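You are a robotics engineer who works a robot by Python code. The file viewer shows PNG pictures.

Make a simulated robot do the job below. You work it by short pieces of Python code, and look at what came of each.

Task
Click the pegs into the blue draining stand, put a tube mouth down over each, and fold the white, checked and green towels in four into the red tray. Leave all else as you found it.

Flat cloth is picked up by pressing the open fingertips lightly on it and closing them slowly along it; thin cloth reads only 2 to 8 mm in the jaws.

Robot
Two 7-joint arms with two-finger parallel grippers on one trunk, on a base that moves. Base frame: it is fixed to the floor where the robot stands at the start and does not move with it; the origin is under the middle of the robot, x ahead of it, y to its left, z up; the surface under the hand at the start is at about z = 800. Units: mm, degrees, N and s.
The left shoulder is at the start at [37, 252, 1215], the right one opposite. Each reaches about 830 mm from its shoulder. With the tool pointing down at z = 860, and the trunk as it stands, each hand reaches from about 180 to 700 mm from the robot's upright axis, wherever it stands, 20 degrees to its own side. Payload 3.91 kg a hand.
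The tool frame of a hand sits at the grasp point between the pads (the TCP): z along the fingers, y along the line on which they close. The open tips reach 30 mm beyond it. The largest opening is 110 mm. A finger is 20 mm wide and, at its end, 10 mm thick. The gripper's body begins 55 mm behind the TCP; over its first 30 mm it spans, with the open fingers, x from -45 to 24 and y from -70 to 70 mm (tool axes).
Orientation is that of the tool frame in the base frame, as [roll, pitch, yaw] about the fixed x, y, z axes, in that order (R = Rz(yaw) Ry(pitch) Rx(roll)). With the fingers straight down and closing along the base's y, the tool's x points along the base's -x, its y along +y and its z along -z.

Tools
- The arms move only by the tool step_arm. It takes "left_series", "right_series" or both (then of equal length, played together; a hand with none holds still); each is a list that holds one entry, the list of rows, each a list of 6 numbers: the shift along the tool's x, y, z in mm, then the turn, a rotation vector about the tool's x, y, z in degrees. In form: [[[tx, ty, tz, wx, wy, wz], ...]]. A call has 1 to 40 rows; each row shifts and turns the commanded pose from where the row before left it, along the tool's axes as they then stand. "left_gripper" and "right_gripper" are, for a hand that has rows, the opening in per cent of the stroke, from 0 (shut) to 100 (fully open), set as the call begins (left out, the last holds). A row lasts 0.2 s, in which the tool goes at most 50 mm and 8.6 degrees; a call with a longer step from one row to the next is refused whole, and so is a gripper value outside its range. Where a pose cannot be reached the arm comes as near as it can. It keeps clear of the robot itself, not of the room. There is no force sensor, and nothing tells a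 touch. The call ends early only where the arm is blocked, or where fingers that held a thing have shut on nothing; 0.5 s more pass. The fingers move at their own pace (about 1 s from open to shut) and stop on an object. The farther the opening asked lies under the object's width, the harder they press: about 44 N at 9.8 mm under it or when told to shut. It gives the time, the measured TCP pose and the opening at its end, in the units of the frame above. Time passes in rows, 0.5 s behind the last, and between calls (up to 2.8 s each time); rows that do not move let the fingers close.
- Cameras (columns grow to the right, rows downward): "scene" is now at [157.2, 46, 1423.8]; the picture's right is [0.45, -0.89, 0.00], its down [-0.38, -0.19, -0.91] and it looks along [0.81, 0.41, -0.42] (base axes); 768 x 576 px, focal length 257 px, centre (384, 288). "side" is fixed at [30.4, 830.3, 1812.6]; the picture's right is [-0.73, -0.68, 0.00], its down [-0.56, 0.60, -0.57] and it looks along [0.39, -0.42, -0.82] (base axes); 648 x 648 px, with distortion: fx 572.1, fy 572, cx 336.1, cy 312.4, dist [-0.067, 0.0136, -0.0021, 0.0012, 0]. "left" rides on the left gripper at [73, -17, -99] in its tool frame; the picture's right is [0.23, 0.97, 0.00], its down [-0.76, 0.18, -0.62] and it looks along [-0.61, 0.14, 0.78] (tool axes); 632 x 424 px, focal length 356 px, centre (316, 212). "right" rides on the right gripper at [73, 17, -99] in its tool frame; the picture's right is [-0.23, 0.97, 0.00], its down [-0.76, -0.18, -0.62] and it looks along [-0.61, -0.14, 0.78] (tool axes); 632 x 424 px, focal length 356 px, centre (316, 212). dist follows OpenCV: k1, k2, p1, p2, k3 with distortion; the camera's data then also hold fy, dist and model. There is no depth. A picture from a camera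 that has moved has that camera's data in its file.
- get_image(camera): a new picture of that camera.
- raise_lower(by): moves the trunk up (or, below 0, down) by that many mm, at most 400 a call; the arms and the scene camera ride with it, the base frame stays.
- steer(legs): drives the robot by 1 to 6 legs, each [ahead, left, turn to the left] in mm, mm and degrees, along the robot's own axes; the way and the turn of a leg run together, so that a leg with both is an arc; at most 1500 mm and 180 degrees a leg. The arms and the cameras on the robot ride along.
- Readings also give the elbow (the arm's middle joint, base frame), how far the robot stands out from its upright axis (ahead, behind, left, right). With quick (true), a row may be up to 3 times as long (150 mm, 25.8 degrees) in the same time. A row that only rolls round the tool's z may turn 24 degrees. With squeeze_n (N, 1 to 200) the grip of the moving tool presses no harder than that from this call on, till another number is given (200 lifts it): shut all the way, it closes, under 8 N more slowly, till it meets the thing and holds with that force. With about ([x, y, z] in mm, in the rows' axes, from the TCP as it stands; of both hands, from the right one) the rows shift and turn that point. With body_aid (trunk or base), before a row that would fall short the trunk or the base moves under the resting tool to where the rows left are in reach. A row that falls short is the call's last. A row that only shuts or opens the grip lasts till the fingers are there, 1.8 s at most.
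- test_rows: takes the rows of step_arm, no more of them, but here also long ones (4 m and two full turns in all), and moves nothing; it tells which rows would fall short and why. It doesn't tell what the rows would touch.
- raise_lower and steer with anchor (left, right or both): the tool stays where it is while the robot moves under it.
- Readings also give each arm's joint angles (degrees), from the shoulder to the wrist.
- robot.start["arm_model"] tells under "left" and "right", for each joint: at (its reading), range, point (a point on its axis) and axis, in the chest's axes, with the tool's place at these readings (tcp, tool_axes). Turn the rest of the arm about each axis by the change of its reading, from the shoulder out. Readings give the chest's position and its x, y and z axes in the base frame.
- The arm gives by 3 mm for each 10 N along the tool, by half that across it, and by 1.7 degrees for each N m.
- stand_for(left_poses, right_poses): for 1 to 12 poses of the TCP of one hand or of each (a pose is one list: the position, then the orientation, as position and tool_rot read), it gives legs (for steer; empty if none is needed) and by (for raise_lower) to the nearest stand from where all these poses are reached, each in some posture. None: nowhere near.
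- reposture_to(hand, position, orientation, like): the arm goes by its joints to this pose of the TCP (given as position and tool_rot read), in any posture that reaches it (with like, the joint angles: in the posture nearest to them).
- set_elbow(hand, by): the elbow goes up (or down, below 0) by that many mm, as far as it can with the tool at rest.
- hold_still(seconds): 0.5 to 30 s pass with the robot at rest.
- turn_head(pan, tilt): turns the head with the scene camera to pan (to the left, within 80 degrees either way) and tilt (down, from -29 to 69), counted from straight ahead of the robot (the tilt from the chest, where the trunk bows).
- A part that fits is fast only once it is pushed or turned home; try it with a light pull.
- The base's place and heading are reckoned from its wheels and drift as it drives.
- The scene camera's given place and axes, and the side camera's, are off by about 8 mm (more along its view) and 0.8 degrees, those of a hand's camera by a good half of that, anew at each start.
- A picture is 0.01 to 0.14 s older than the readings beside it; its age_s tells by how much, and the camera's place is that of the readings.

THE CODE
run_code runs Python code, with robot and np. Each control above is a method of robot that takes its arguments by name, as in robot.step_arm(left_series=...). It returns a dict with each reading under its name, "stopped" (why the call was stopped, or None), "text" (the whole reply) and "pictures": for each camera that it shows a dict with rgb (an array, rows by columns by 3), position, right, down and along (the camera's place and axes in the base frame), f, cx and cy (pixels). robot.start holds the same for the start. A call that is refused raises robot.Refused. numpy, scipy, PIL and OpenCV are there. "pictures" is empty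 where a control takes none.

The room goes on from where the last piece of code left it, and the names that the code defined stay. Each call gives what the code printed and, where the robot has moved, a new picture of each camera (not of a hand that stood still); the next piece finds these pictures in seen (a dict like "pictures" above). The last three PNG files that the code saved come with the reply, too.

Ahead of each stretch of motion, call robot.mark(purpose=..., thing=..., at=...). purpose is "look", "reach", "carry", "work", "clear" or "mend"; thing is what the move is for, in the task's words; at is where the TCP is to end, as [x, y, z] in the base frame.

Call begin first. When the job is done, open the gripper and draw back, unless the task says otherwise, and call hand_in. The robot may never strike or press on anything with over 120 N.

Request:
begin()

```text
The code runs in /workdir/runs/start0.
time_s: 0.0
left_position: [184.5, 233.4, 1384.1]
left_tool_rot: [-179.9, 0.2, -179.9]
left_finger_gap: 110.0
left_joint angles: [22.8, 133.5, 55.4, 116.4, -20.3, 105.9, -120.2]
left_elbow: [29.9, 476.9, 1462.2]
right_position: [365.8, 30.0, 1254.4]
right_tool_rot: [179.9, -0.2, 179.7]
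right_finger_gap: 110.0
right_joint angles: [134.3, 7.8, -80.6, 91.4, -62.1, 101.2, -91.1]
right_elbow: [331.9, -268.2, 1371.1]
trunk travel left (down, up): [-470.0, 45.0]
robot x, y, heading: [0.7, -1.3, -0.1]
stands out: [420.0, 280.0, 550.0, 330.0]
chest position: [18.0, 0.1, 1220.8]
chest axes: [[0.9551, 0.0, -0.2964], [0.0, 1.0, 0.0], [0.2964, 0.0, 0.9551]]
head pan, tilt: [26.9, 24.9]
at 0 s; pictures: scene, right, left, side
```

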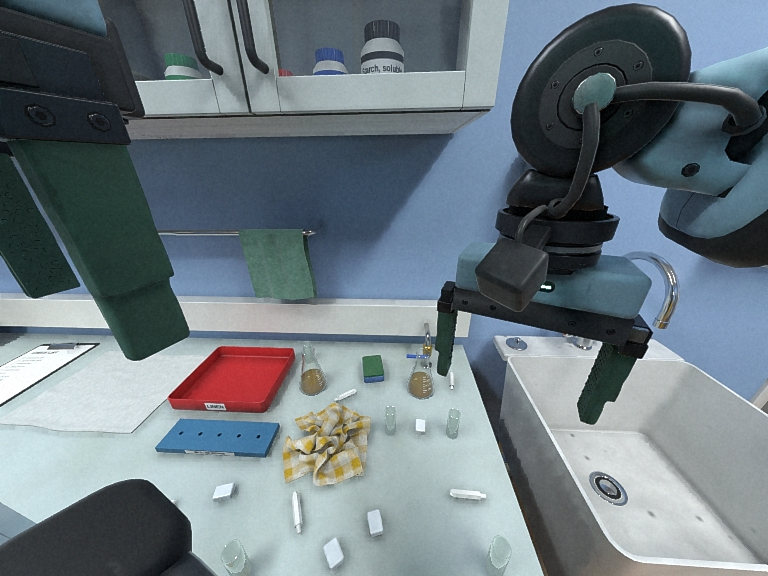

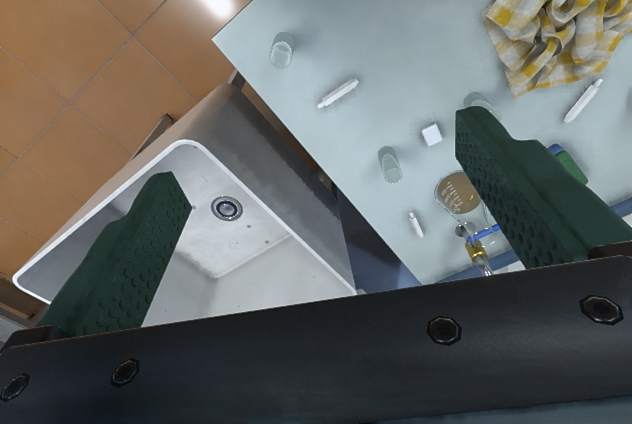

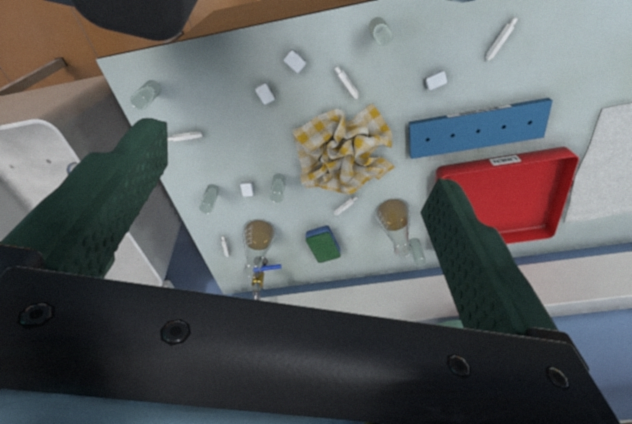

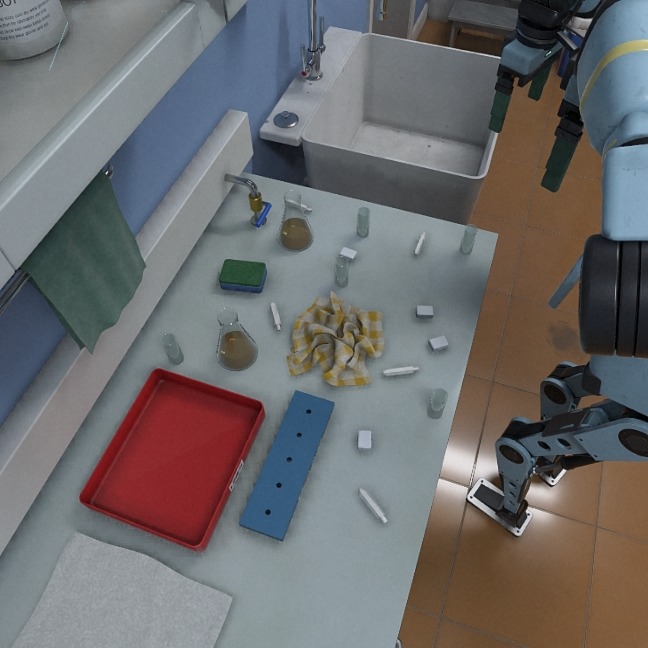

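```python
import numpy as np, cv2, json
from PIL import Image
print(robot.start.keys())
for k,v in robot.start.items():
    if k not in ('pictures',): print(k, v)
P0 = robot.start['pictures']
for k,v in P0.items():
    print(k, {a:b for a,b in v.items() if a!='rgb'})
    Image.fromarray(v['rgb']).save(f's0_{k}.png')
print([m for m in dir(robot) if not m.startswith('_')])
def up(img, box, s, name):
    x0,y0,x1,y1=box
    im=Image.fromarray(img[y0:y1,x0:x1]).resize((int((x1-x0)*s),int((y1-y0)*s)),Image.BICUBIC)
    im.save(name)
up(P0['side']['rgb'],(0,0,648,648),2,'a.png')
up(P0['scene']['rgb'],(0,200,560,576),2.5,'b.png')
up(P0['left']['rgb'],(0,0,632,320),2.5,'c.png')
```

```text
dict_keys(['stopped', 'text', 'time_s', 'left_position', 'left_tool_rot', 'left_finger_gap', 'left_joint angles', 'left_elbow', 'right_position', 'right_tool_rot', 'right_finger_gap', 'right_joint angles', 'right_elbow', 'trunk travel left (down, up)', 'robot x, y, heading', 'stands out', 'chest position', 'chest axes', 'head pan, tilt', 'pictures', 'arm_model'])
stopped None
text time_s: 0.0
left_position: [184.5, 233.4, 1384.1]
left_tool_rot: [-179.9, 0.2, -179.9]
left_finger_gap: 110.0
left_joint angles: [22.8, 133.5, 55.4, 116.4, -20.3, 105.9, -120.2]
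left_elbow: [29.9, 476.9, 1462.2]
right_position: [365.8, 30.0, 1254.4]
right_tool_rot: [179.9, -0.2, 179.7]
right_finger_gap: 110.0
right_joint angles: [134.3, 7.8, -80.6, 91.4, -62.1, 101.2, -91.1]
right_elbow: [331.9, -268.2, 1371.1]
trunk travel left (down, up): [-470.0, 45.0]
robot x, y, heading: [0.7, -1.3, -0.1]
stands out: [420.0, 280.0, 550.0, 330.0]
chest position: [18.0, 0.1, 1220.8]
chest axes: [[0.9551, 0.0, -0.2964], [0.0, 1.0, 0.0], [0.2964, 0.0, 0.9551]]
head pan, tilt: [26.9, 24.9]
time_s 0.0
left_position [184.5, 233.4, 1384.1]
left_tool_rot [-179.9, 0.2, -179.9]
left_finger_gap 110.0
left_joint angles [22.8, 133.5, 55.4, 116.4, -20.3, 105.9, -120.2]
left_elbow [29.9, 476.9, 1462.2]
right_position [365.8, 30.0, 1254.4]
right_tool_rot [179.9, -0.2, 179.7]
right_finger_gap 110.0
right_joint angles [134.3, 7.8, -80.6, 91.4, -62.1, 101.2, -91.1]
right_elbow [331.9, -268.2, 1371.1]
trunk travel left (down, up) [-470.0, 45.0]
robot x, y, heading [0.7, -1.3, -0.1]
stands out [420.0, 280.0, 550.0, 330.0]
chest position [18.0, 0.1, 1220.8]
chest axes [[0.9551, 0.0, -0.2964], [0.0, 1.0, 0.0], [0.2964, 0.0, 0.9551]]
head pan, tilt [26.9, 24.9]
arm_model {'left': {'at': [22.8, 133.46, 55.35, 116.41, -20.27, 105.91, -120.2], 'range': [[-66.0, 170.0], [-23.0, 147.0], [-147.0, 147.0], [2.0, 144.0], [-164.0, 164.0], [-115.0, 115.0], [-172.0, 172.0]], 'point': [[20.0, 182.0, 0.0], [20.0, 252.0, 0.0], [-6.6, 324.5, 63.3], [-59.9, 476.6, 234.2], [-25.7, 407.0, 301.6], [53.8, 233.6, 386.9], [70.3, 233.5, 334.4]], 'axis': [[0.0, -1.0, 0.0], [0.9219, 0.0, 0.3875], [0.2665, -0.7258, -0.6342], [0.9183, 0.3911, -0.0617], [-0.3808, 0.8297, -0.4082], [0.8238, 0.5049, 0.2578], [-0.2995, 0.0015, 0.9541]], 'slides': [False, False, False, False, False, False, False], 'tcp': [110.7, 233.3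, 205.6], 'tool_axes': [[-0.9541, -0.0022, -0.2995], [-0.0017, 1.0, -0.0021], [0.2995, -0.0015, -0.9541]]}, 'right': {'at': [134.28, 7.83, -80.64, 91.36, -62.14, 101.2, -91.12], 'range': [[-66.0, 170.0], [-23.0, 147.0], [-147.0, 147.0], [2.0, 144.0], [-164.0, 164.0], [-115.0, 115.0], [-172.0, 172.0]], 'point': [[20.0, -182.0, 0.0], [20.0, -252.0, 0.0], [90.8, -265.6, 69.0], [255.5, -268.0, 236.5], [273.4, -175.0, 276.4], [266.3, 29.8, 316.9], [282.4, 29.9, 264.3]], 'axis': [[0.0, -1.0, 0.0], [0.6981, 0.0, -0.716], [0.7093, -0.1362, 0.6916], [-0.7047, -0.1611, 0.691], [-0.0342, 0.9805, 0.1937], [-0.9559, 0.0245, -0.2927], [0.2928, 0.001, -0.9562]], 'slides': [False, False, False, False, False, False, False], 'tcp': [321.9, 30.0, 135.2], 'tool_axes': [[-0.9562, 0.005, -0.2928], [0.0045, 1.0, 0.0024], [0.2928, 0.001, -0.9562]]}}
scene {'position': array([ 157.2,   46. , 1423.8]), 'right': array([ 0.4519, -0.8921,  0.    ]), 'down': array([-0.3754, -0.1902, -0.9071]), 'along': array([ 0.8092,  0.41  , -0.4208]), 'f': 257.4, 'cx': 384.0, 'cy': 288.0, 'age_s': 0.049}
right {'position': array([ 293. ,   47.7, 1353.1]), 'right': array([ 2.333e-01,  9.724e-01, -4.000e-04]), 'down': array([ 0.7623, -0.1826,  0.6209]), 'along': array([ 0.6037, -0.1451, -0.784 ]), 'f': 356.2, 'cx': 316.0, 'cy': 212.0, 'age_s': 0.033}
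left {'position': array([ 110.6,  215.8, 1483. ]), 'right': array([-0.228 ,  0.9736, -0.0028]), 'down': array([0.759 , 0.1795, 0.6258]), 'along': array([ 0.6098,  0.1406, -0.78  ]), 'f': 356.2, 'cx': 316.0, 'cy': 212.0, 'age_s': 0.037}
side {'position': array([  30.4,  830.3, 1812.6]), 'right': array([-0.7326, -0.6807,  0.    ]), 'down': array([-0.5572,  0.5996, -0.5745]), 'along': array([ 0.3911, -0.4209, -0.8185]), 'f': 572.1, 'cx': 336.1, 'cy': 312.4, 'fy': 572.0, 'dist': array([-0.067 ,  0.0136, -0.0021,  0.0012,  0.    ]), 'model': 'radial', 'age_s': 0.044}
['Refused', 'start']
at 0 s; pictures: a.png, b.png, c.png
```

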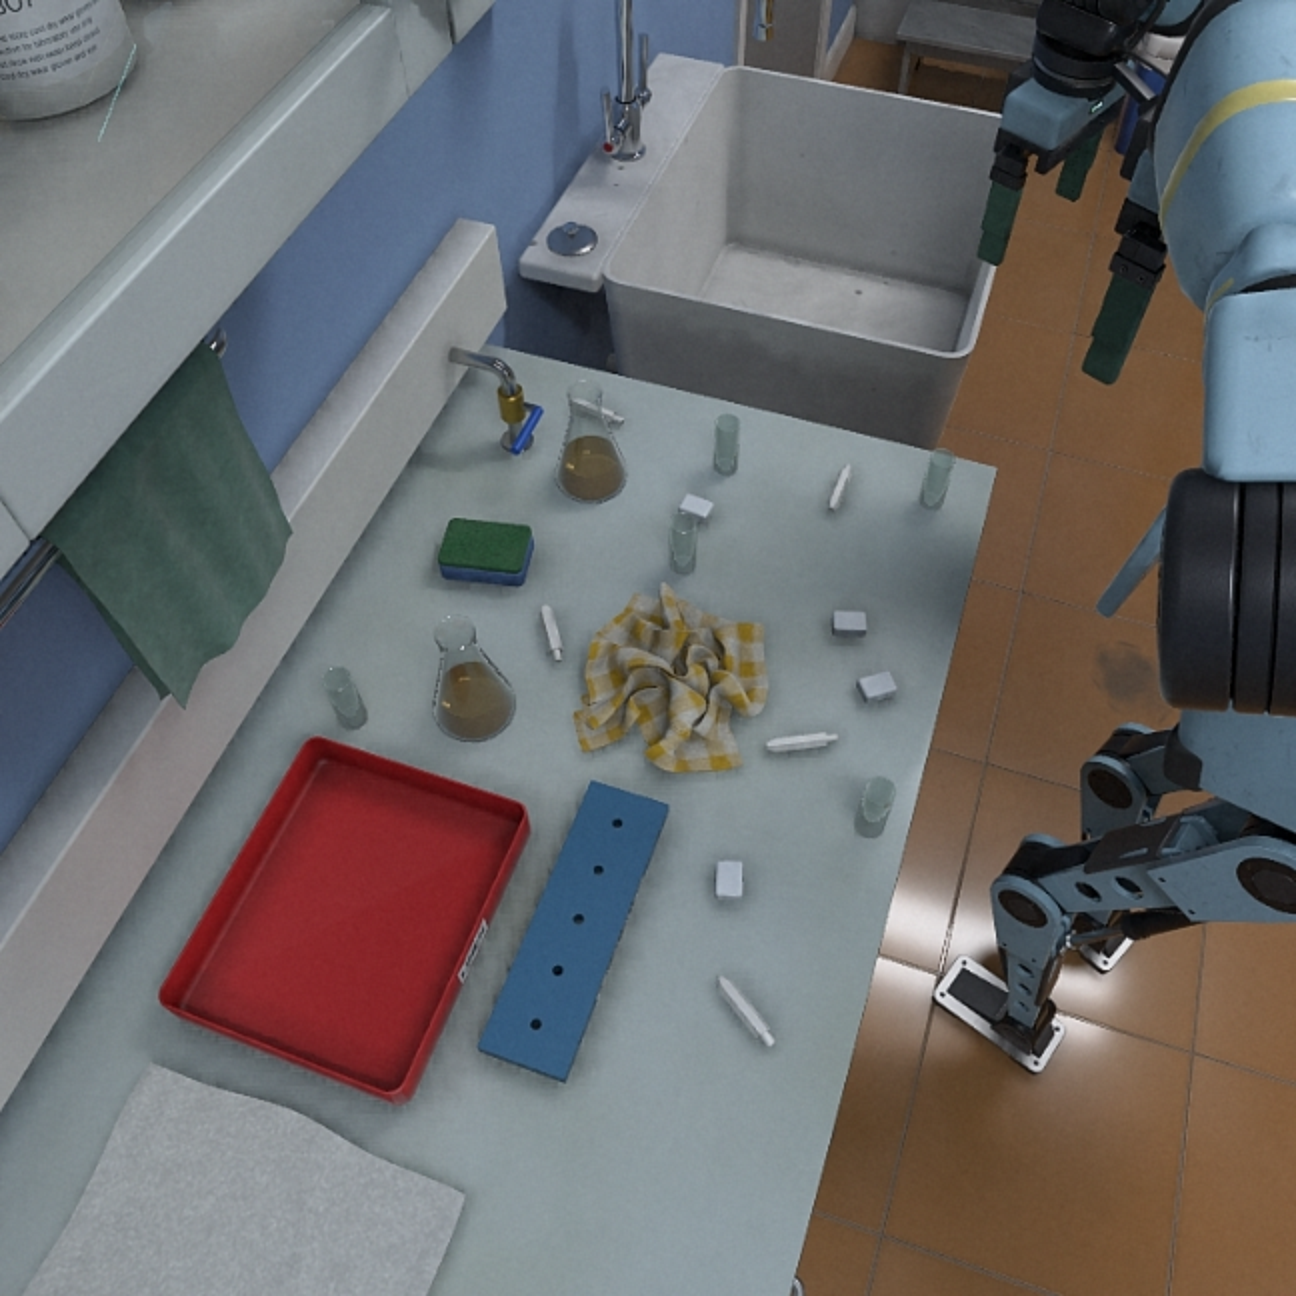

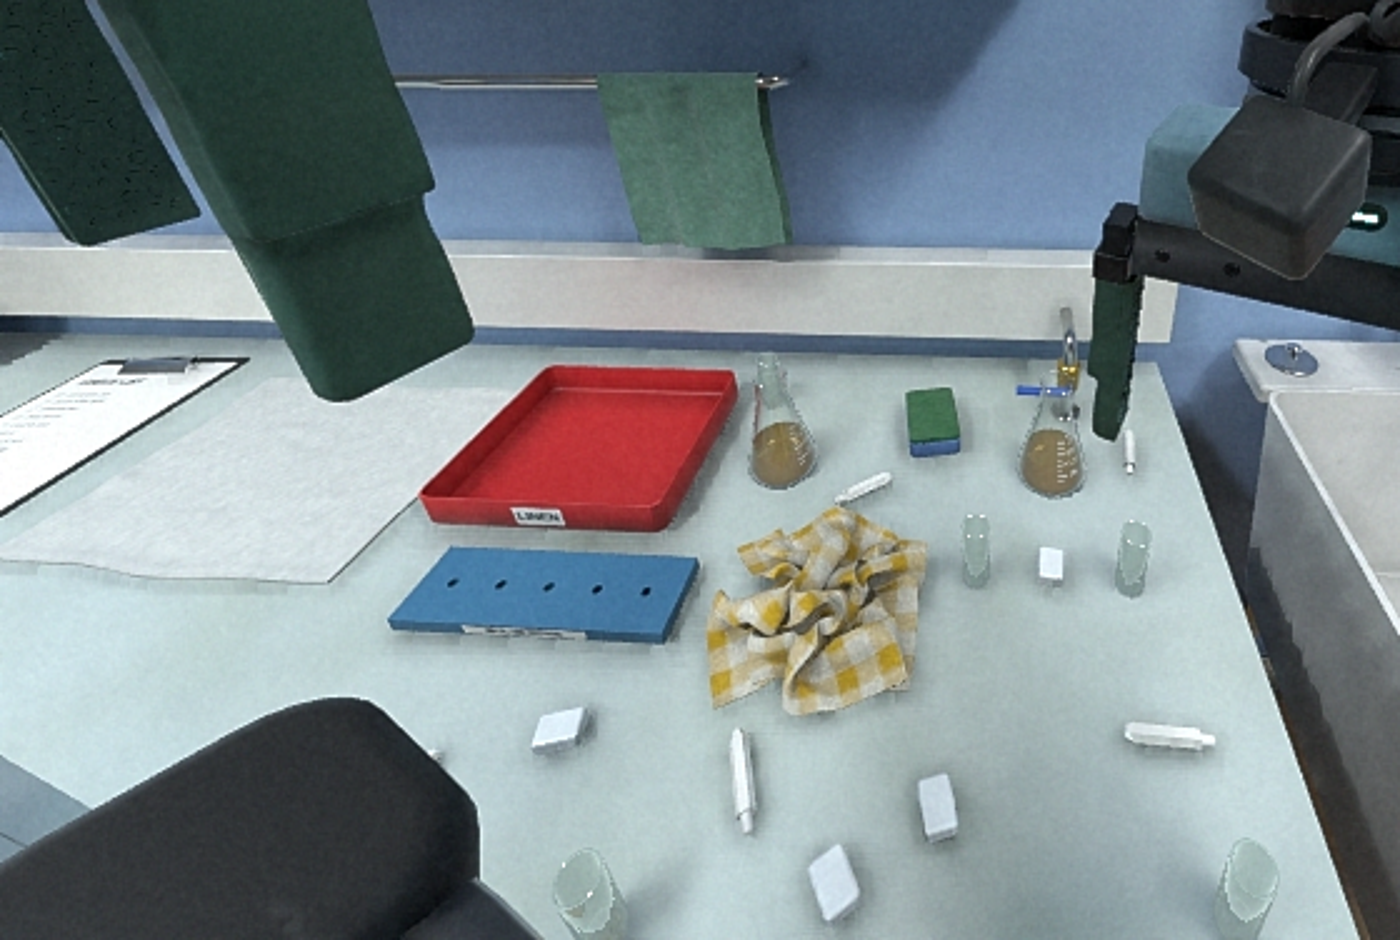

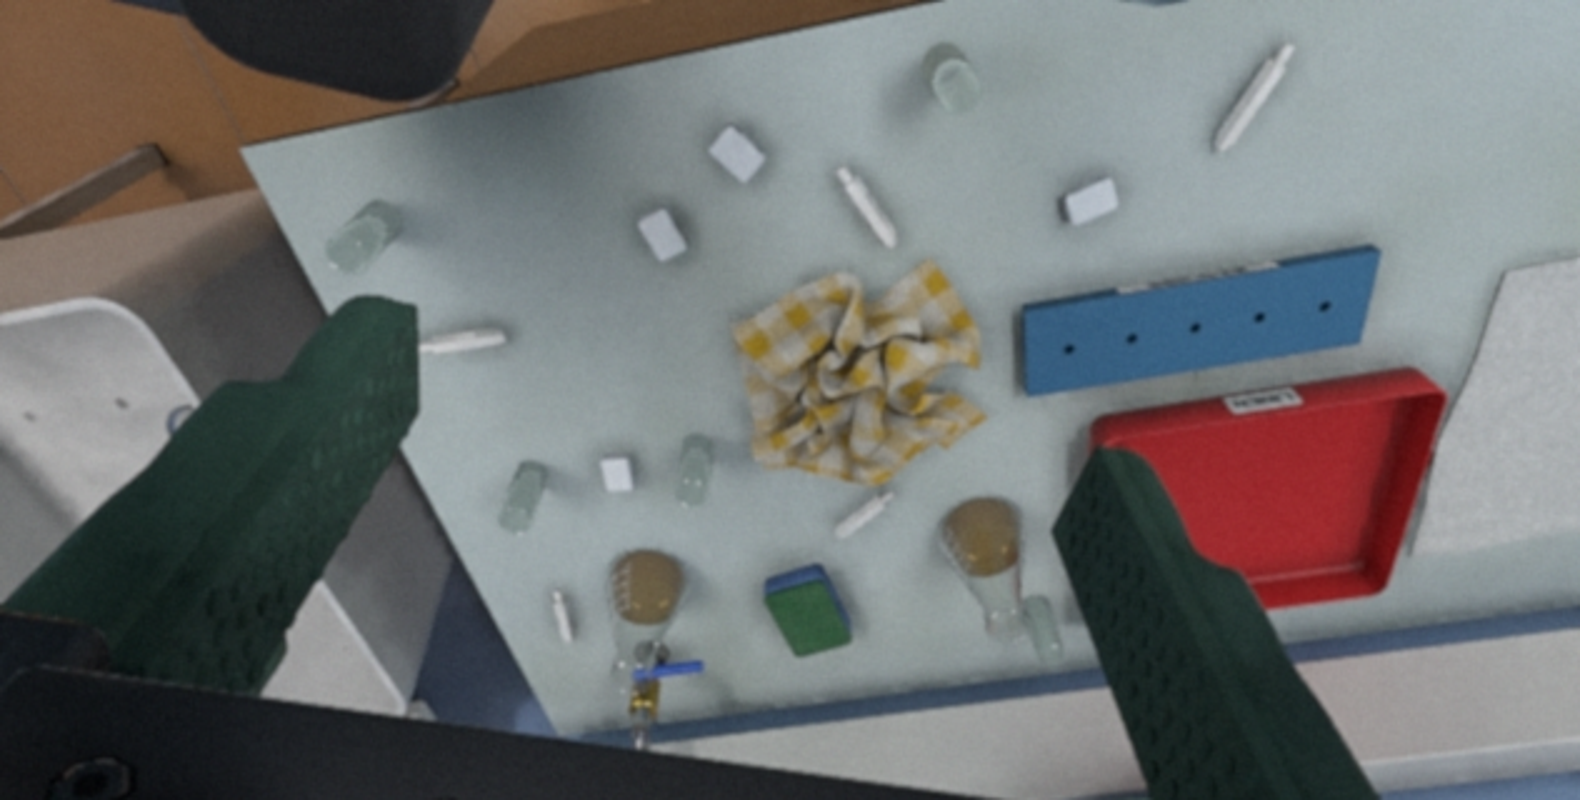

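```python
from scipy.spatial.transform import Rotation as Rot
np.set_printoptions(precision=1,suppress=True,linewidth=160)
def camR(c): 
    M=np.array([c['right'],c['down'],c['along']],float)
    u,s,vt=np.linalg.svd(M); return u@vt
def camK(c): return np.array([[c['f'],0,c['cx']],[0,c.get('fy',c['f']),c['cy']],[0,0,1.]])
def proj(c,X):
    X=np.asarray(X,float); sh=X.shape[:-1]; X=X.reshape(-1,3)
    p=(X-c['position'])@camR(c).T
    x=p[:,0]/p[:,2]; y=p[:,1]/p[:,2]
    if 'dist' in c and c['dist'] is not None:
        k1,k2,p1,p2,k3=c['dist']; r2=x*x+y*y; g=1+k1*r2+k2*r2**2+k3*r2**3
        x,y=x*g+2*p1*x*y+p2*(r2+2*x*x), y*g+p1*(r2+2*y*y)+2*p2*x*y
    o=np.stack([c['f']*x+c['cx'],c.get('fy',c['f'])*y+c['cy']],-1)
    o[p[:,2]<=0]=-1e4
    return o.reshape(sh+(2,))
def ray(c,uv):
    if 'dist' in c and c['dist'] is not None:
        n=cv2.undistortPoints(np.array([[uv]],float),camK(c),np.array(c['dist'],float))[0,0]
    else: n=[(uv[0]-c['cx'])/c['f'],(uv[1]-c['cy'])/c['f']]
    d=camR(c).T@np.array([n[0],n[1],1.]); return d/np.linalg.norm(d)
def onz(c,uv,z):
    d=ray(c,uv); return c['position']+d*(z-c['position'][2])/d[2]
def tri(*obs):
    A=np.zeros((3,3)); b=np.zeros(3)
    for c,uv in obs:
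        d=ray(c,uv); M=np.eye(3)-np.outer(d,d); A+=M; b+=M@c['position']
    X=np.linalg.solve(A,b)
    return X,[float(np.linalg.norm(np.cross(X-c['position'],ray(c,uv)))) for c,uv in obs]
S,SC,L0,R0=P0['side'],P0['scene'],P0['left'],P0['right']
hs=[(617,823),(598,870),(578,919),(557,971),(536,1024)]
hc=[(645,591),(597,589),(548,587),(500,584),(452,582)]
hl=[(1069,349),(1131,339),(1195,328),(1259,317),(1324,306)]
for a,b,c in zip(hs,hc,hl):
    print(tri((S,np.array(a)/2-.25),(SC,np.array(b)/2.5+[0,200]-.3),(L0,np.array(c)/2.5-.3)))
print('corner',tri((S,(498,233.5)),(L0,(97,59)),(R0,(212,39))))
print('far corner',tri((SC,(463,345)),(L0,(222,294))))
print(onz(S,(498,233.5),800),onz(S,(396,648),800))
```

```text
(array([393.7, 520.1, 813.2]), [3.7295851455150335, 4.473165811554354, 3.133246414814951])
(array([373.8, 566.3, 811.9]), [3.9946864912593854, 4.407474710878235, 2.9013636877734132])
(array([353.1, 612.8, 811.7]), [3.6463335143338607, 4.267949438626546, 2.8357831354189273])
(array([332.8, 659.4, 811. ]), [3.9936317676364896, 4.8931285581720685, 3.3257037183148443])
(array([312. , 704.7, 811.5]), [3.899971523689035, 4.787674737568002, 3.377173234965739])
corner (array([ 382. , -125.3,  805.2]), [4.873571194982053, 5.198311837812502, 5.50175596044427])
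far corner (array([993.6, 137.3, 820.8]), [1.4078759802354175, 1.40787598023554])
[ 386.5 -125.5  800. ] [ 10.2 715.4 800. ]
at 0 s; pictures: none, as the robot has not moved
```

```python
TH=np.radians(24.0)
U=np.array([np.cos(TH),np.sin(TH),0]); V=np.array([-np.sin(TH),np.cos(TH),0]); Z=np.array([0,0,1.])
def B(u,v,z): return u*U+v*V+z*Z
def toB(X): X=np.asarray(X); return np.stack([X@U,X@V,X@Z],-1)
def ortho(c,u0,u1,v0,v1,z,s=1.0,grid=50,name=None,interp=cv2.INTER_CUBIC):
    # picture: up = +u, left = +v
    us=u1-(np.arange(int((u1-u0)*s))+.5)/s; vs=v1-(np.arange(int((v1-v0)*s))+.5)/s
    UU,VV=np.meshgrid(us,vs,indexing='ij')
    X=UU[...,None]*U+VV[...,None]*V+z*Z
    p=proj(c,X).astype(np.float32)
    im=cv2.remap(c['rgb'],p[...,0],p[...,1],interp)
    im=np.ascontiguousarray(im)
    if grid:
        ov=im.copy()
        for u in np.arange(np.ceil(u0/grid)*grid,u1,grid):
            y=int((u1-u)*s); cv2.line(ov,(0,y),(im.shape[1],y),(255,255,0),1)
        for v in np.arange(np.ceil(v0/grid)*grid,v1,grid):
            x=int((v1-v)*s); cv2.line(ov,(x,0),(x,im.shape[0]),(255,255,0),1)
        im=cv2.addWeighted(ov,.3,im,.7,0)
        for u in np.arange(np.ceil(u0/grid)*grid,u1,grid):
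            cv2.putText(im,str(int(u)),(2,int((u1-u)*s)-2),0,.4,(255,0,255),1)
        for v in np.arange(np.ceil(v0/grid)*grid,v1,grid):
            cv2.putText(im,str(int(v)),(int((v1-v)*s)+2,12),0,.4,(255,0,255),1)
    if name: Image.fromarray(im).save(name)
    return im
ortho(S,250,1050,-350,1150,800,1.1,name='a.png')
ortho(SC,250,1050,-350,1450,800,0.95,name='b.png')
ortho(L0,250,1050,-350,900,800,1.1,name='c.png')
```

```text
at 0 s; pictures: a.png, b.png, c.png
```

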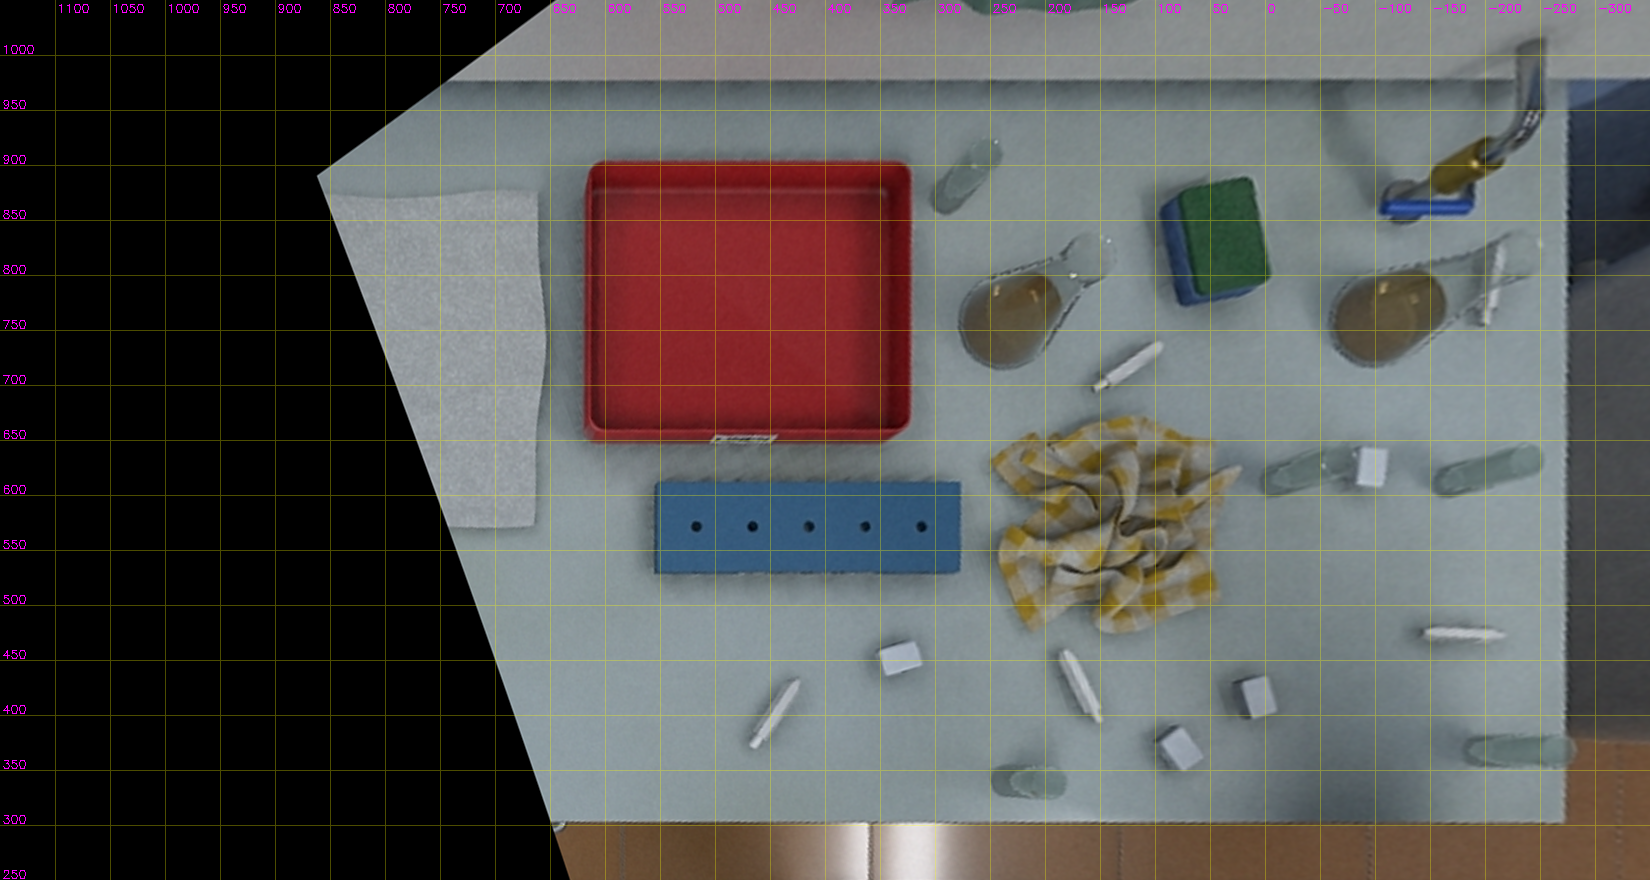

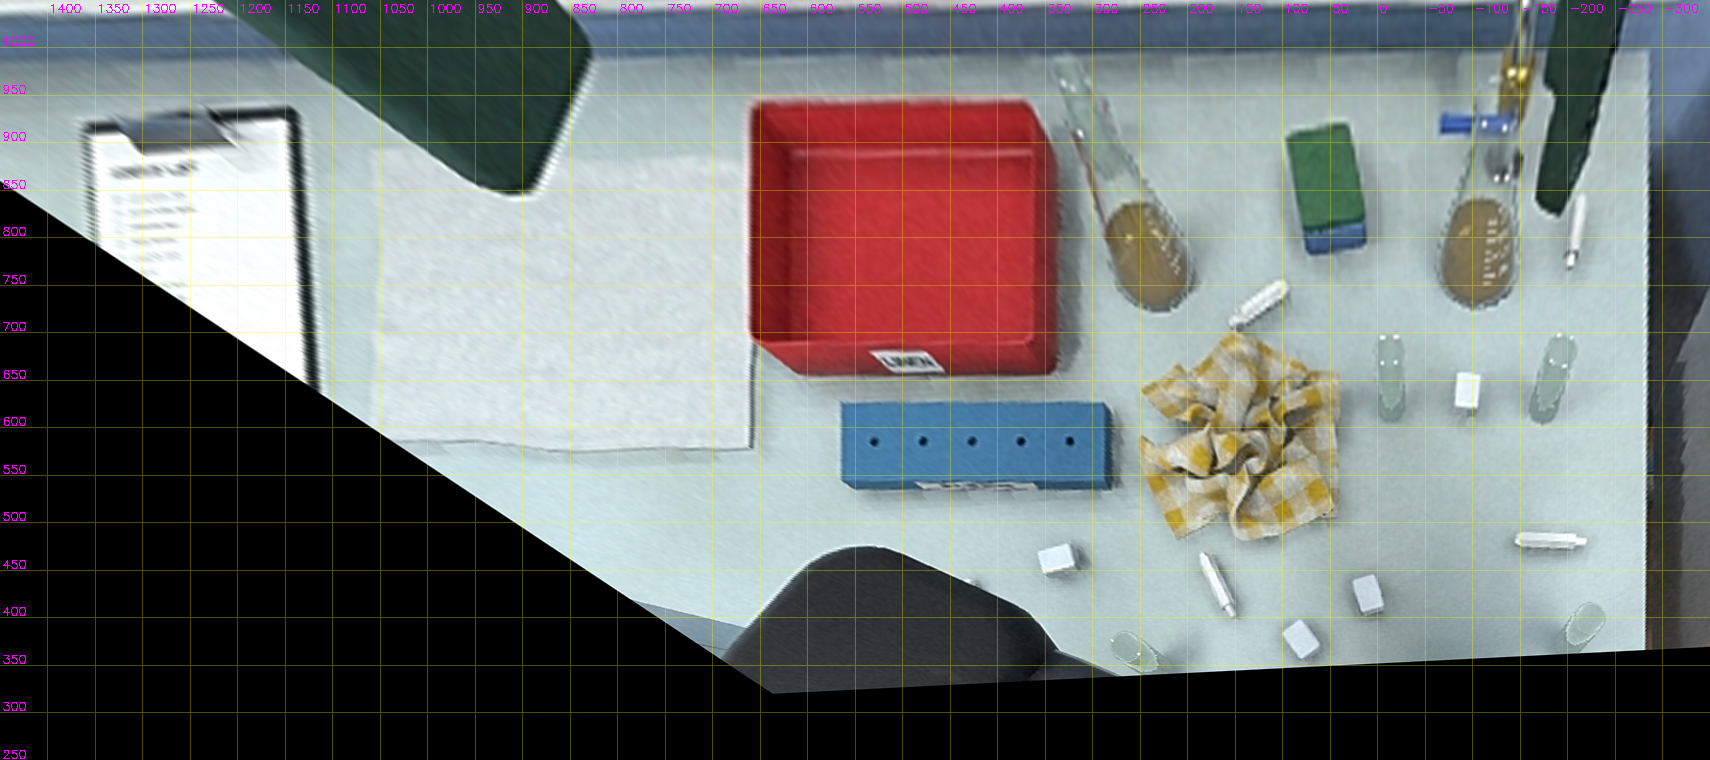

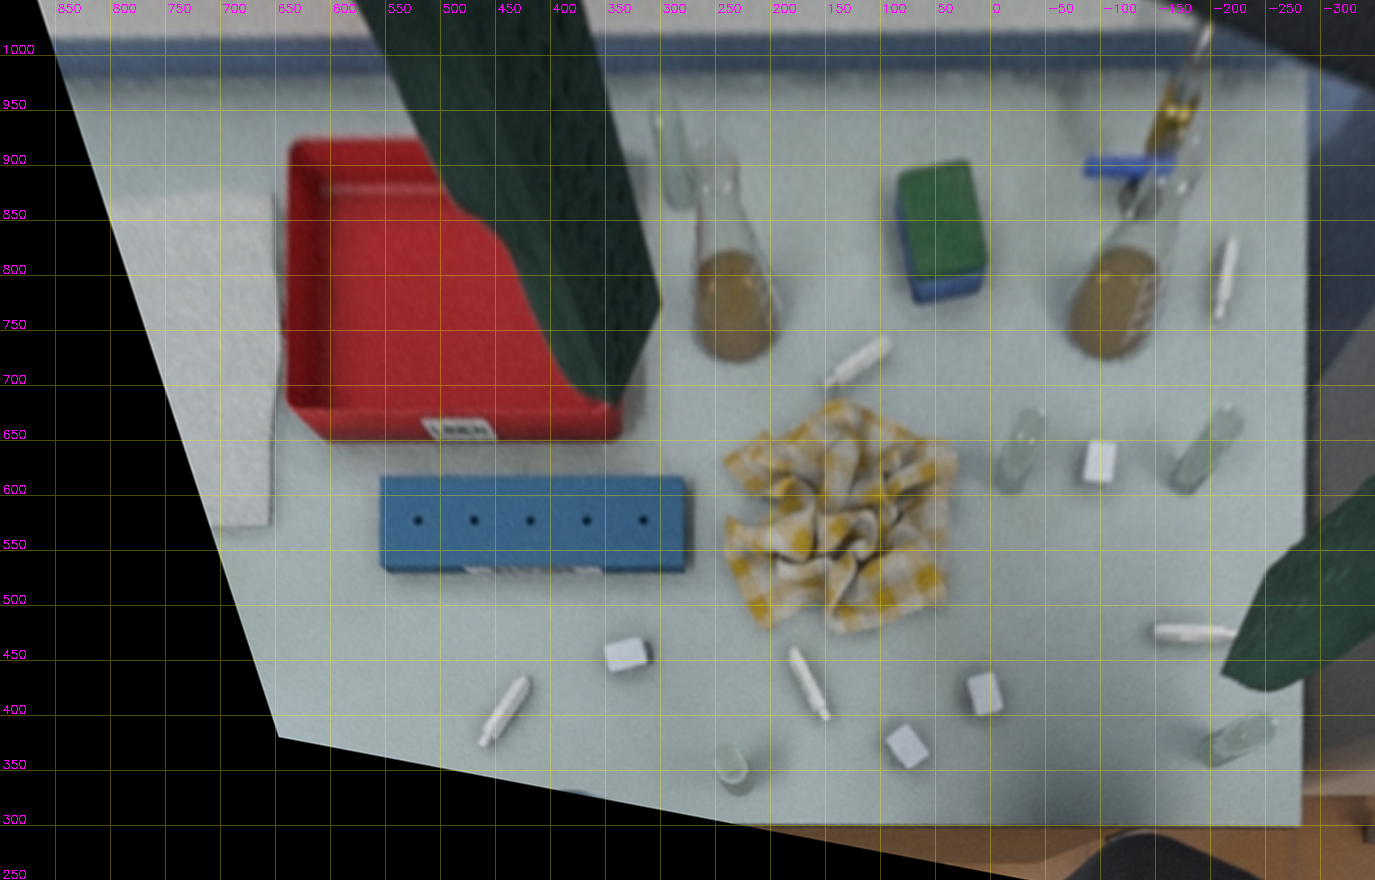

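```python
def crops(lst,name,s=8,r=25,cols=5):
    ims=[]
    for c,(x,y) in lst:
        im=Image.fromarray(c['rgb']).crop((int(x-r),int(y-r),int(x+r),int(y+r))).resize((2*r*s,2*r*s),Image.LANCZOS); ims.append(im)
    W=2*r*s; rows=(len(ims)+cols-1)//cols
    o=Image.new('RGB',(W*cols,W*rows))
    for i,im in enumerate(ims): o.paste(im,((i%cols)*W,(i//cols)*W))
    o.save(name)
crops([(S,(373,505)),(S,(401,371)),(S,(276,316)),(S,(420,243)),(S,(298,205)),(SC,(297,512)),(SC,(468,495)),(SC,(345,395)),(R0,(338,94)),(R0,(583,100))],'a.png',s=7,r=25)
crops([(S,(437,403)),(S,(468,240)),(S,(363,222)),(S,(342,272)),(S,(173,348)),(SC,(235,556)),(SC,(499,555)),(SC,(453,423)),(R0,(281,50)),(R0,(390,165))],'b.png',s=7,r=25)
up(SC['rgb'],(140,390,300,470),9,'c.png')
```

```text
at 0 s; pictures: a.png, b.png, c.png
```

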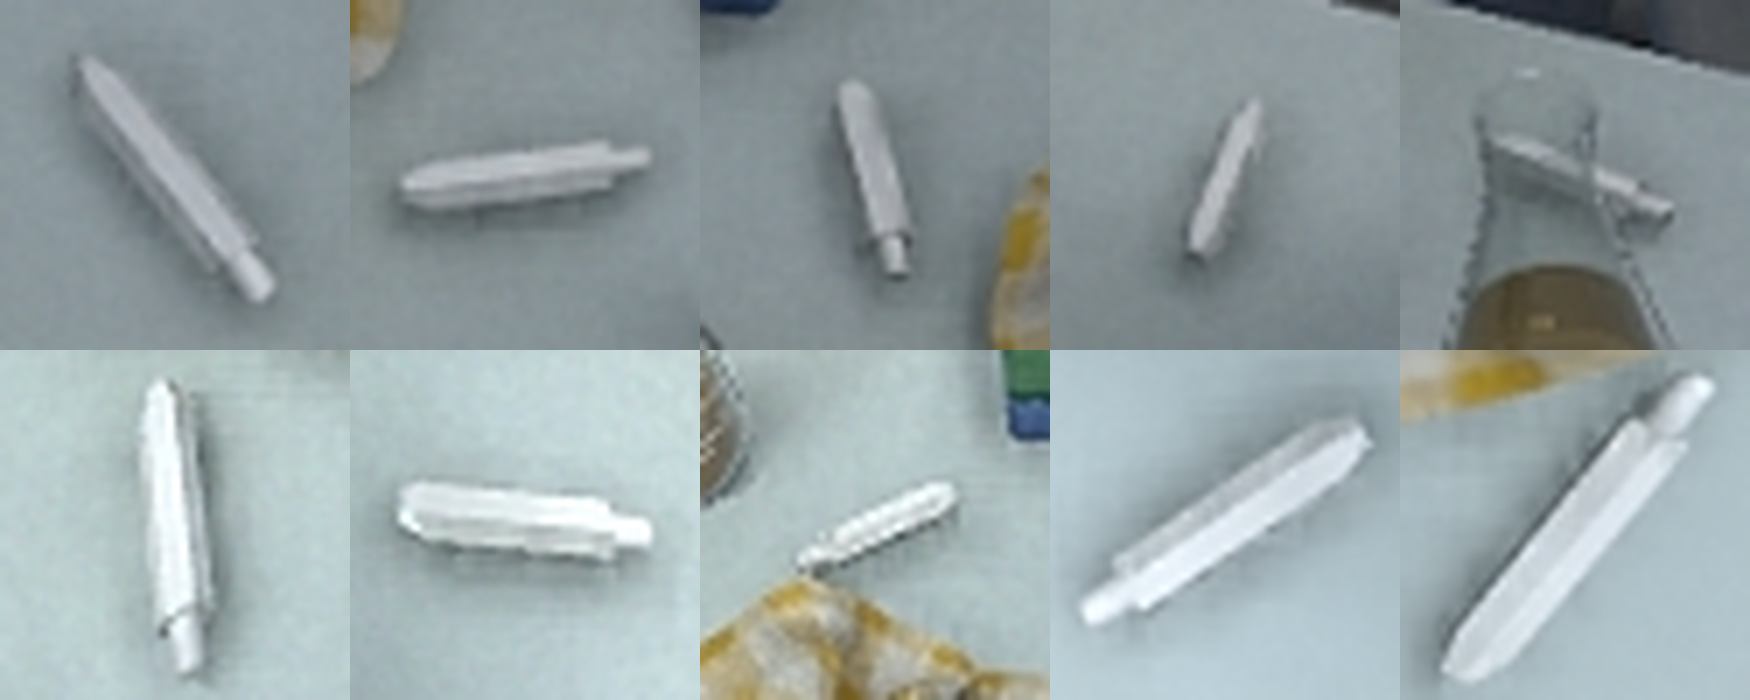

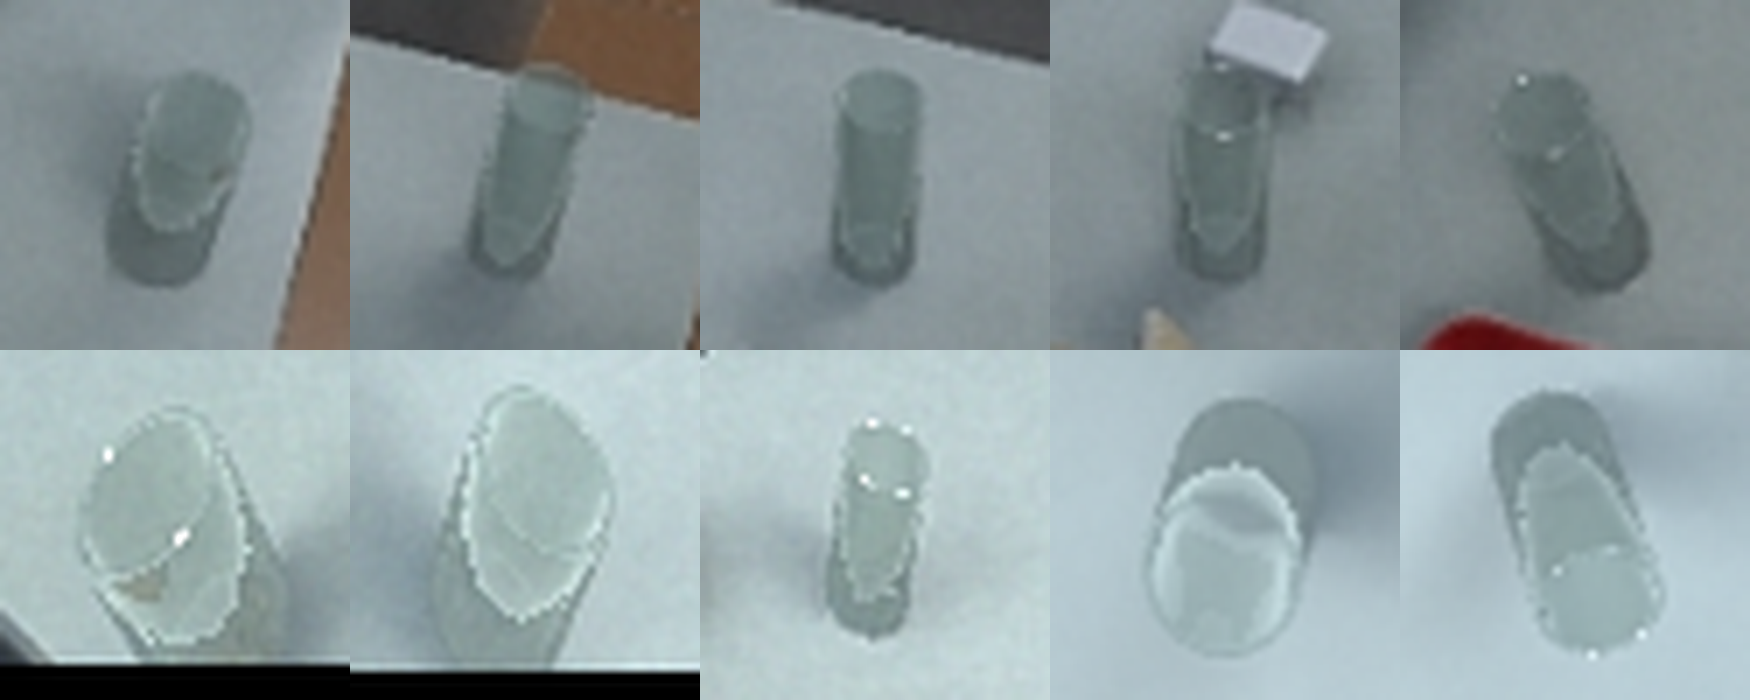

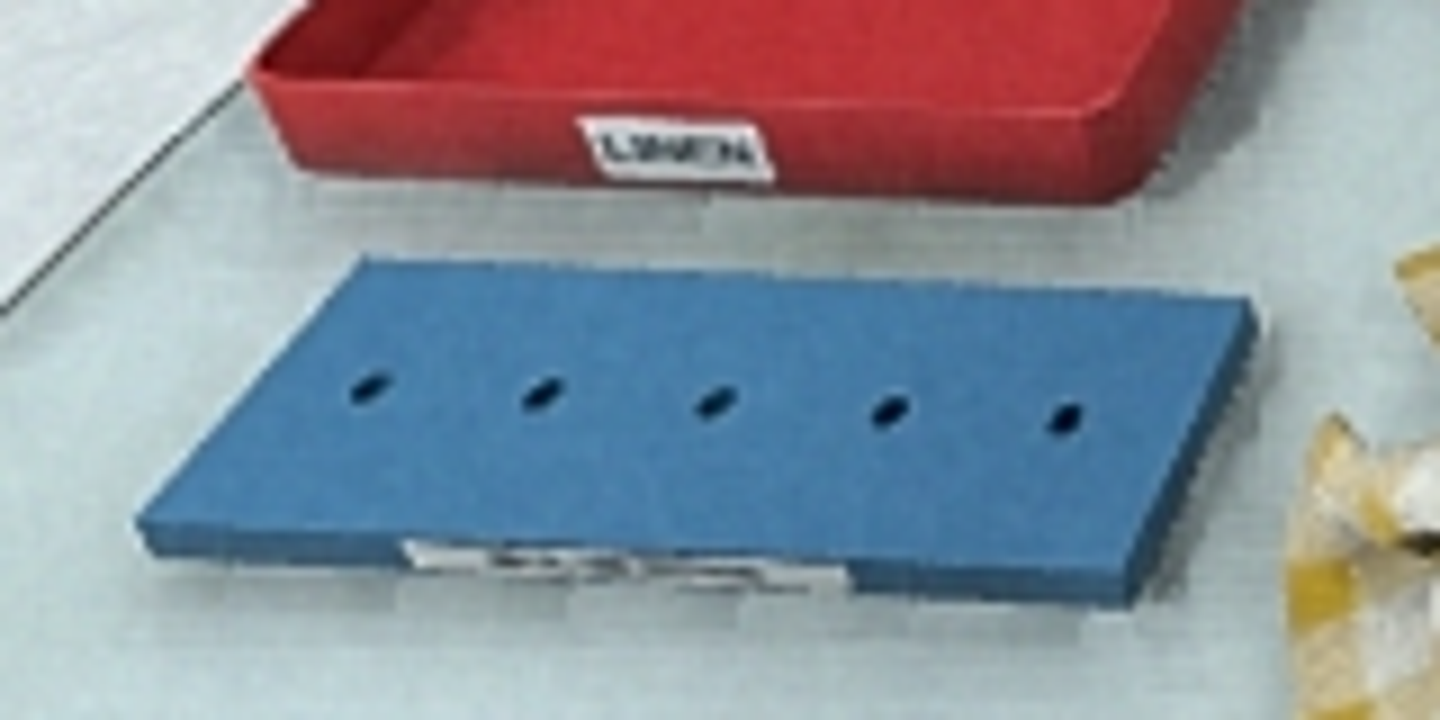

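```python
AM=robot.start['arm_model']
def rotm(ax,deg): return Rot.from_rotvec(np.asarray(ax,float)/np.linalg.norm(ax)*np.radians(deg)).as_matrix()
def fk_chest(h,q):
    m=AM[h]; R=np.eye(3); t=np.zeros(3); pts=[]; axs=[]
    for i in range(7):
        a=np.array(m['axis'][i]); p=np.array(m['point'][i])
        pts.append(R@p+t); axs.append(R@a)
        Ri=rotm(a,q[i]-m['at'][i]); t=R@(p-Ri@p)+t; R=R@Ri
    return R@np.array(m['tcp'])+t, R@np.array(m['tool_axes']).T, np.array(pts), np.array(axs)
for h in ('left','right'):
    p,R,pts,axs=fk_chest(h,np.zeros(7)); print(h,p); print(np.round(R,2).tolist()); print(pts); print(np.round(axs,2).tolist())
print('toe',toB(onz(S,(468,497),0)),toB(onz(S,(480,480),0)),'heel',toB(onz(S,(520,535),0)), onz(S,(468,497),0),onz(S,(480,480),0),onz(S,(520,535),0))
for z in (300,350,400,450): print('knee',z,onz(S,(512,452),z))
print('rail end',toB(tri((S,(108,172)),(SC,(309,233)))[0]))
print('green corners', tri((S,(145,266)),(SC,(314,297))), tri((S,(93,353)),(SC,(256,297))))
print(toB(tri((S,(145,266)),(SC,(314,297)))[0]), toB(tri((S,(93,353)),(SC,(256,297)))[0]))
print('trunking',toB(tri((S,(247,112)),(SC,(470,303)))[0]),toB(tri((S,(253,157)),(SC,(468,336)))[0]))
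def rpy(R): return Rot.from_matrix(R).as_euler('xyz',degrees=True)
def Rof(e): return Rot.from_euler('xyz',e,degrees=True).as_matrix()
Rdef=rotm(Z,24)@Rof([180,0,180])
for nm,p in (('P5',B(795,-207,825)),('T far',B(872,290,870)),('white',B(860,680,830)),('P3',B(720,125,825))):
    for side in ('left','right'):
        r=robot.stand_for(**{side+'_poses':[list(p)+list(rpy(Rdef))]})
        print(nm,side,r['text'])
```

```text
left [  20.   252.1 -830.1]
[[-1.0, 0.0, 0.0], [0.0, 1.0, 0.0], [-0.0, 0.0, -1.0]]
[[  20.   182.     0. ]
 [  20.   252.     0. ]
 [  20.   252.   -99.9]
 [  50.   252.  -332.8]
 [  20.1  252.  -431.1]
 [  20.1  252.1 -640.1]
 [  20.   252.1 -695.1]]
[[0.0, -1.0, 0.0], [1.0, 0.0, -0.0], [-0.0, -0.0, 1.0], [-0.0, -1.0, -0.0], [-0.0, -0.0, 1.0], [-0.0, -1.0, -0.0], [-0.0, -0.0, 1.0]]
right [  19.9 -252.  -830. ]
[[-1.0, 0.0, 0.0], [0.0, 1.0, 0.0], [-0.0, 0.0, -1.0]]
[[  20.  -182.     0. ]
 [  20.  -252.     0. ]
 [  20.  -252.   -99.8]
 [  50.  -252.1 -332.8]
 [  20.  -252.  -431.1]
 [  20.  -252.  -640. ]
 [  19.9 -252.  -695. ]]
[[0.0, -1.0, 0.0], [-1.0, 0.0, 0.0], [-0.0, 0.0, -1.0], [0.0, -1.0, -0.0], [0.0, 0.0, -1.0], [-0.0, -1.0, -0.0], [0.0, 0.0, -1.0]]
toe [147.6  86.9   0. ] [122.   19.8   0. ] heel [-30.1 153.3   0. ] [ 99.5 139.4   0. ] [103.4  67.7   0. ] [-89.9 127.8   0. ]
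knee 300 [ 71.3  67.7 300. ]
knee 350 [ 70.   92.9 350. ]
knee 400 [ 68.6 118.2 400. ]
knee 450 [ 67.2 143.4 450. ]
rail end [ 899.3  236.8 1249.5]
green corners (array([ 718.5,  588.3, 1041.7]), [4.163112054344421, 4.163112054344393]) (array([ 631.4,  754.1, 1043.4]), [3.949604617129968, 3.9496046171301025])
[ 895.6  245.2 1041.7] [ 883.5  432.1 1043.4]
trunking [ 931.6 -266.2 1009.7] [ 941.8 -280.2  867.2]
P5 left legs: [[150.0, -150.0, 0.0], [0.0, 0.0, -15.0]]
by: -200.0
P5 right legs: [[75.0, 0.0, 0.0], [0.0, 0.0, 60.0]]
by: -200.0
T far left legs: [[0.0, 150.0, 0.0], [0.0, 0.0, -30.0]]
by: -200.0
T far right legs: [[0.0, 150.0, 0.0], [0.0, 0.0, 90.0]]
by: -200.0
white left legs: [[-225.0, 525.0, 0.0], [0.0, 0.0, -30.0]]
by: -200.0
white right legs: [[-225.0, 525.0, 0.0], [0.0, 0.0, 90.0]]
by: -200.0
P3 left legs: [[75.0, 0.0, 0.0]]
by: -100.0
P3 right legs: [[0.0, 75.0, 0.0], [0.0, 0.0, 60.0]]
by: -200.0
at 0 s; pictures: scene, side
```

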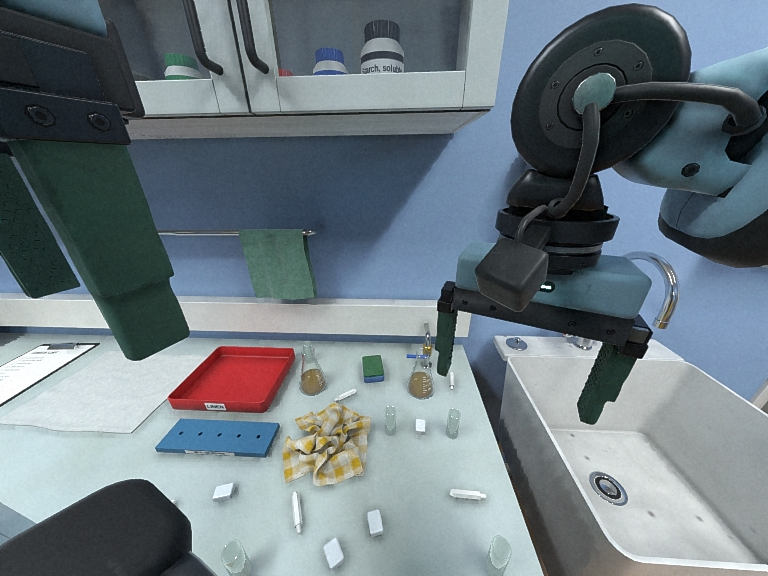

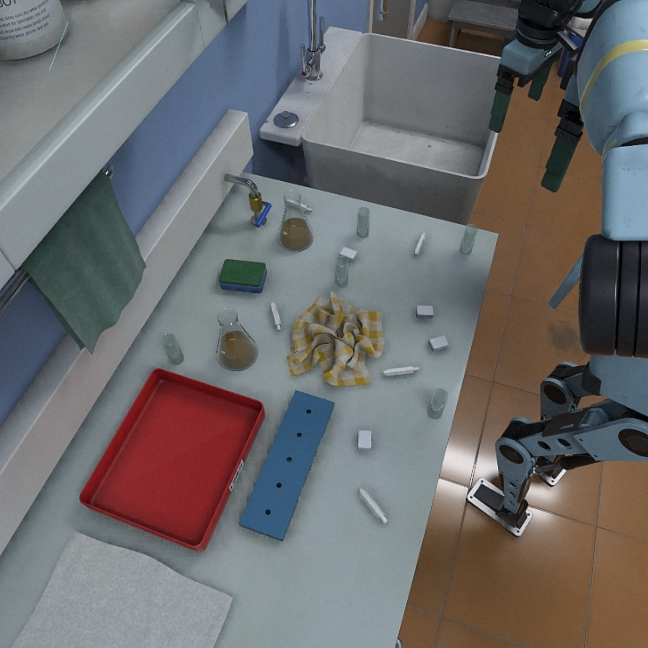

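```python
def onplane(c,uv,p,n):
    d=ray(c,uv); return c['position']+d*((np.asarray(p)-c['position'])@n)/(d@n)
a=onplane(SC,(455,133),B(985,0,0),U); print('cab back',toB(a)); print('cab front',toB(onz(SC,(492,108),a[2])))
print('flask1 top',toB(tri((S,(228,316)),(SC,(307,344)),(L0,(401,249)))[0]))
print('flask2 top',toB(tri((S,(292,196)),(L0,(254,276)))[0]))
print('tap',toB(tri((S,(226,178)),(SC,(426,325)))[0]))
tt={'T1':[(S,(440.3,395)),(SC,(231.3,553)),(L0,(383,35.5))],'T2':[(S,(471,229.3)),(SC,(502,547)),(R0,(281,57.5))],'T3':[(S,(363.7,211.3)),(SC,(454.5,413.5)),(R0,(393.5,176))],'T4':[(S,(342,261.5)),(SC,(390.5,409.5)),(L0,(276.5,197))],'T5':[(S,(168.5,339)),(L0,(419,258))]}
for k,o in tt.items(): X,e=tri(*o); print(k,toB(X),np.round(e,1))
def pose(r,h): return np.array(r[h+'_position'],float),Rof(r[h+'_tool_rot'])
def drawbox(im,c,p,R,lo,hi,col,s):
    C=np.array([[x,y,z] for x in (lo[0],hi[0]) for y in (lo[1],hi[1]) for z in (lo[2],hi[2])],float)
    q=(proj(c,C@R.T+p)+.5)*s
    for i in range(8):
        for j in (1,2,4):
            if not i&j: cv2.line(im,tuple(q[i].astype(int)),tuple(q[i|j].astype(int)),col,1)
s=2
for c,nm in ((SC,'a.png'),(S,'b.png')):
    im=cv2.resize(c['rgb'],None,fx=s,fy=s,interpolation=cv2.INTER_CUBIC)
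    for h in ('left','right'):
        p,R=pose(robot.start,h)
        drawbox(im,c,p,R,(-45,-70,-85),(24,70,-55),(255,0,0),s)
        drawbox(im,c,p,R,(-10,55,-55),(10,65,30),(255,255,0),s); drawbox(im,c,p,R,(-10,-65,-55),(10,-55,30),(255,255,0),s)
        sg=1 if h=='right' else -1
        drawbox(im,c,p,R,(60,sg*17-15,-115),(90,sg*17+15,-90),(0,255,0),s)
        drawbox(im,c,p,R,(-45,-45,-235),(45,45,-145),(255,0,255),s)
    Image.fromarray(im).save(nm)
```

```text
cab back [ 985.  -174.4 1511.8]
cab front [ 665.3 -169.8 1511.8]
flask1 top [754.8 234.  946.5]
flask2 top [756.3 -95.1 949.1]
tap [ 935.3 -128.7  919.3]
T1 [341.4 230.7 867.7] [2.8 2.9 1.3]
T2 [ 365.9 -193.7  873.9] [2.5 7.8 6.4]
T3 [ 611.2 -168.4  873.3] [1.7 7.  5.7]
T4 [614.7 -14.1 873. ] [6.  5.9 2.4]
T5 [876.  282.  857.5] [1. 1.]
at 0 s; pictures: a.png, b.png
```

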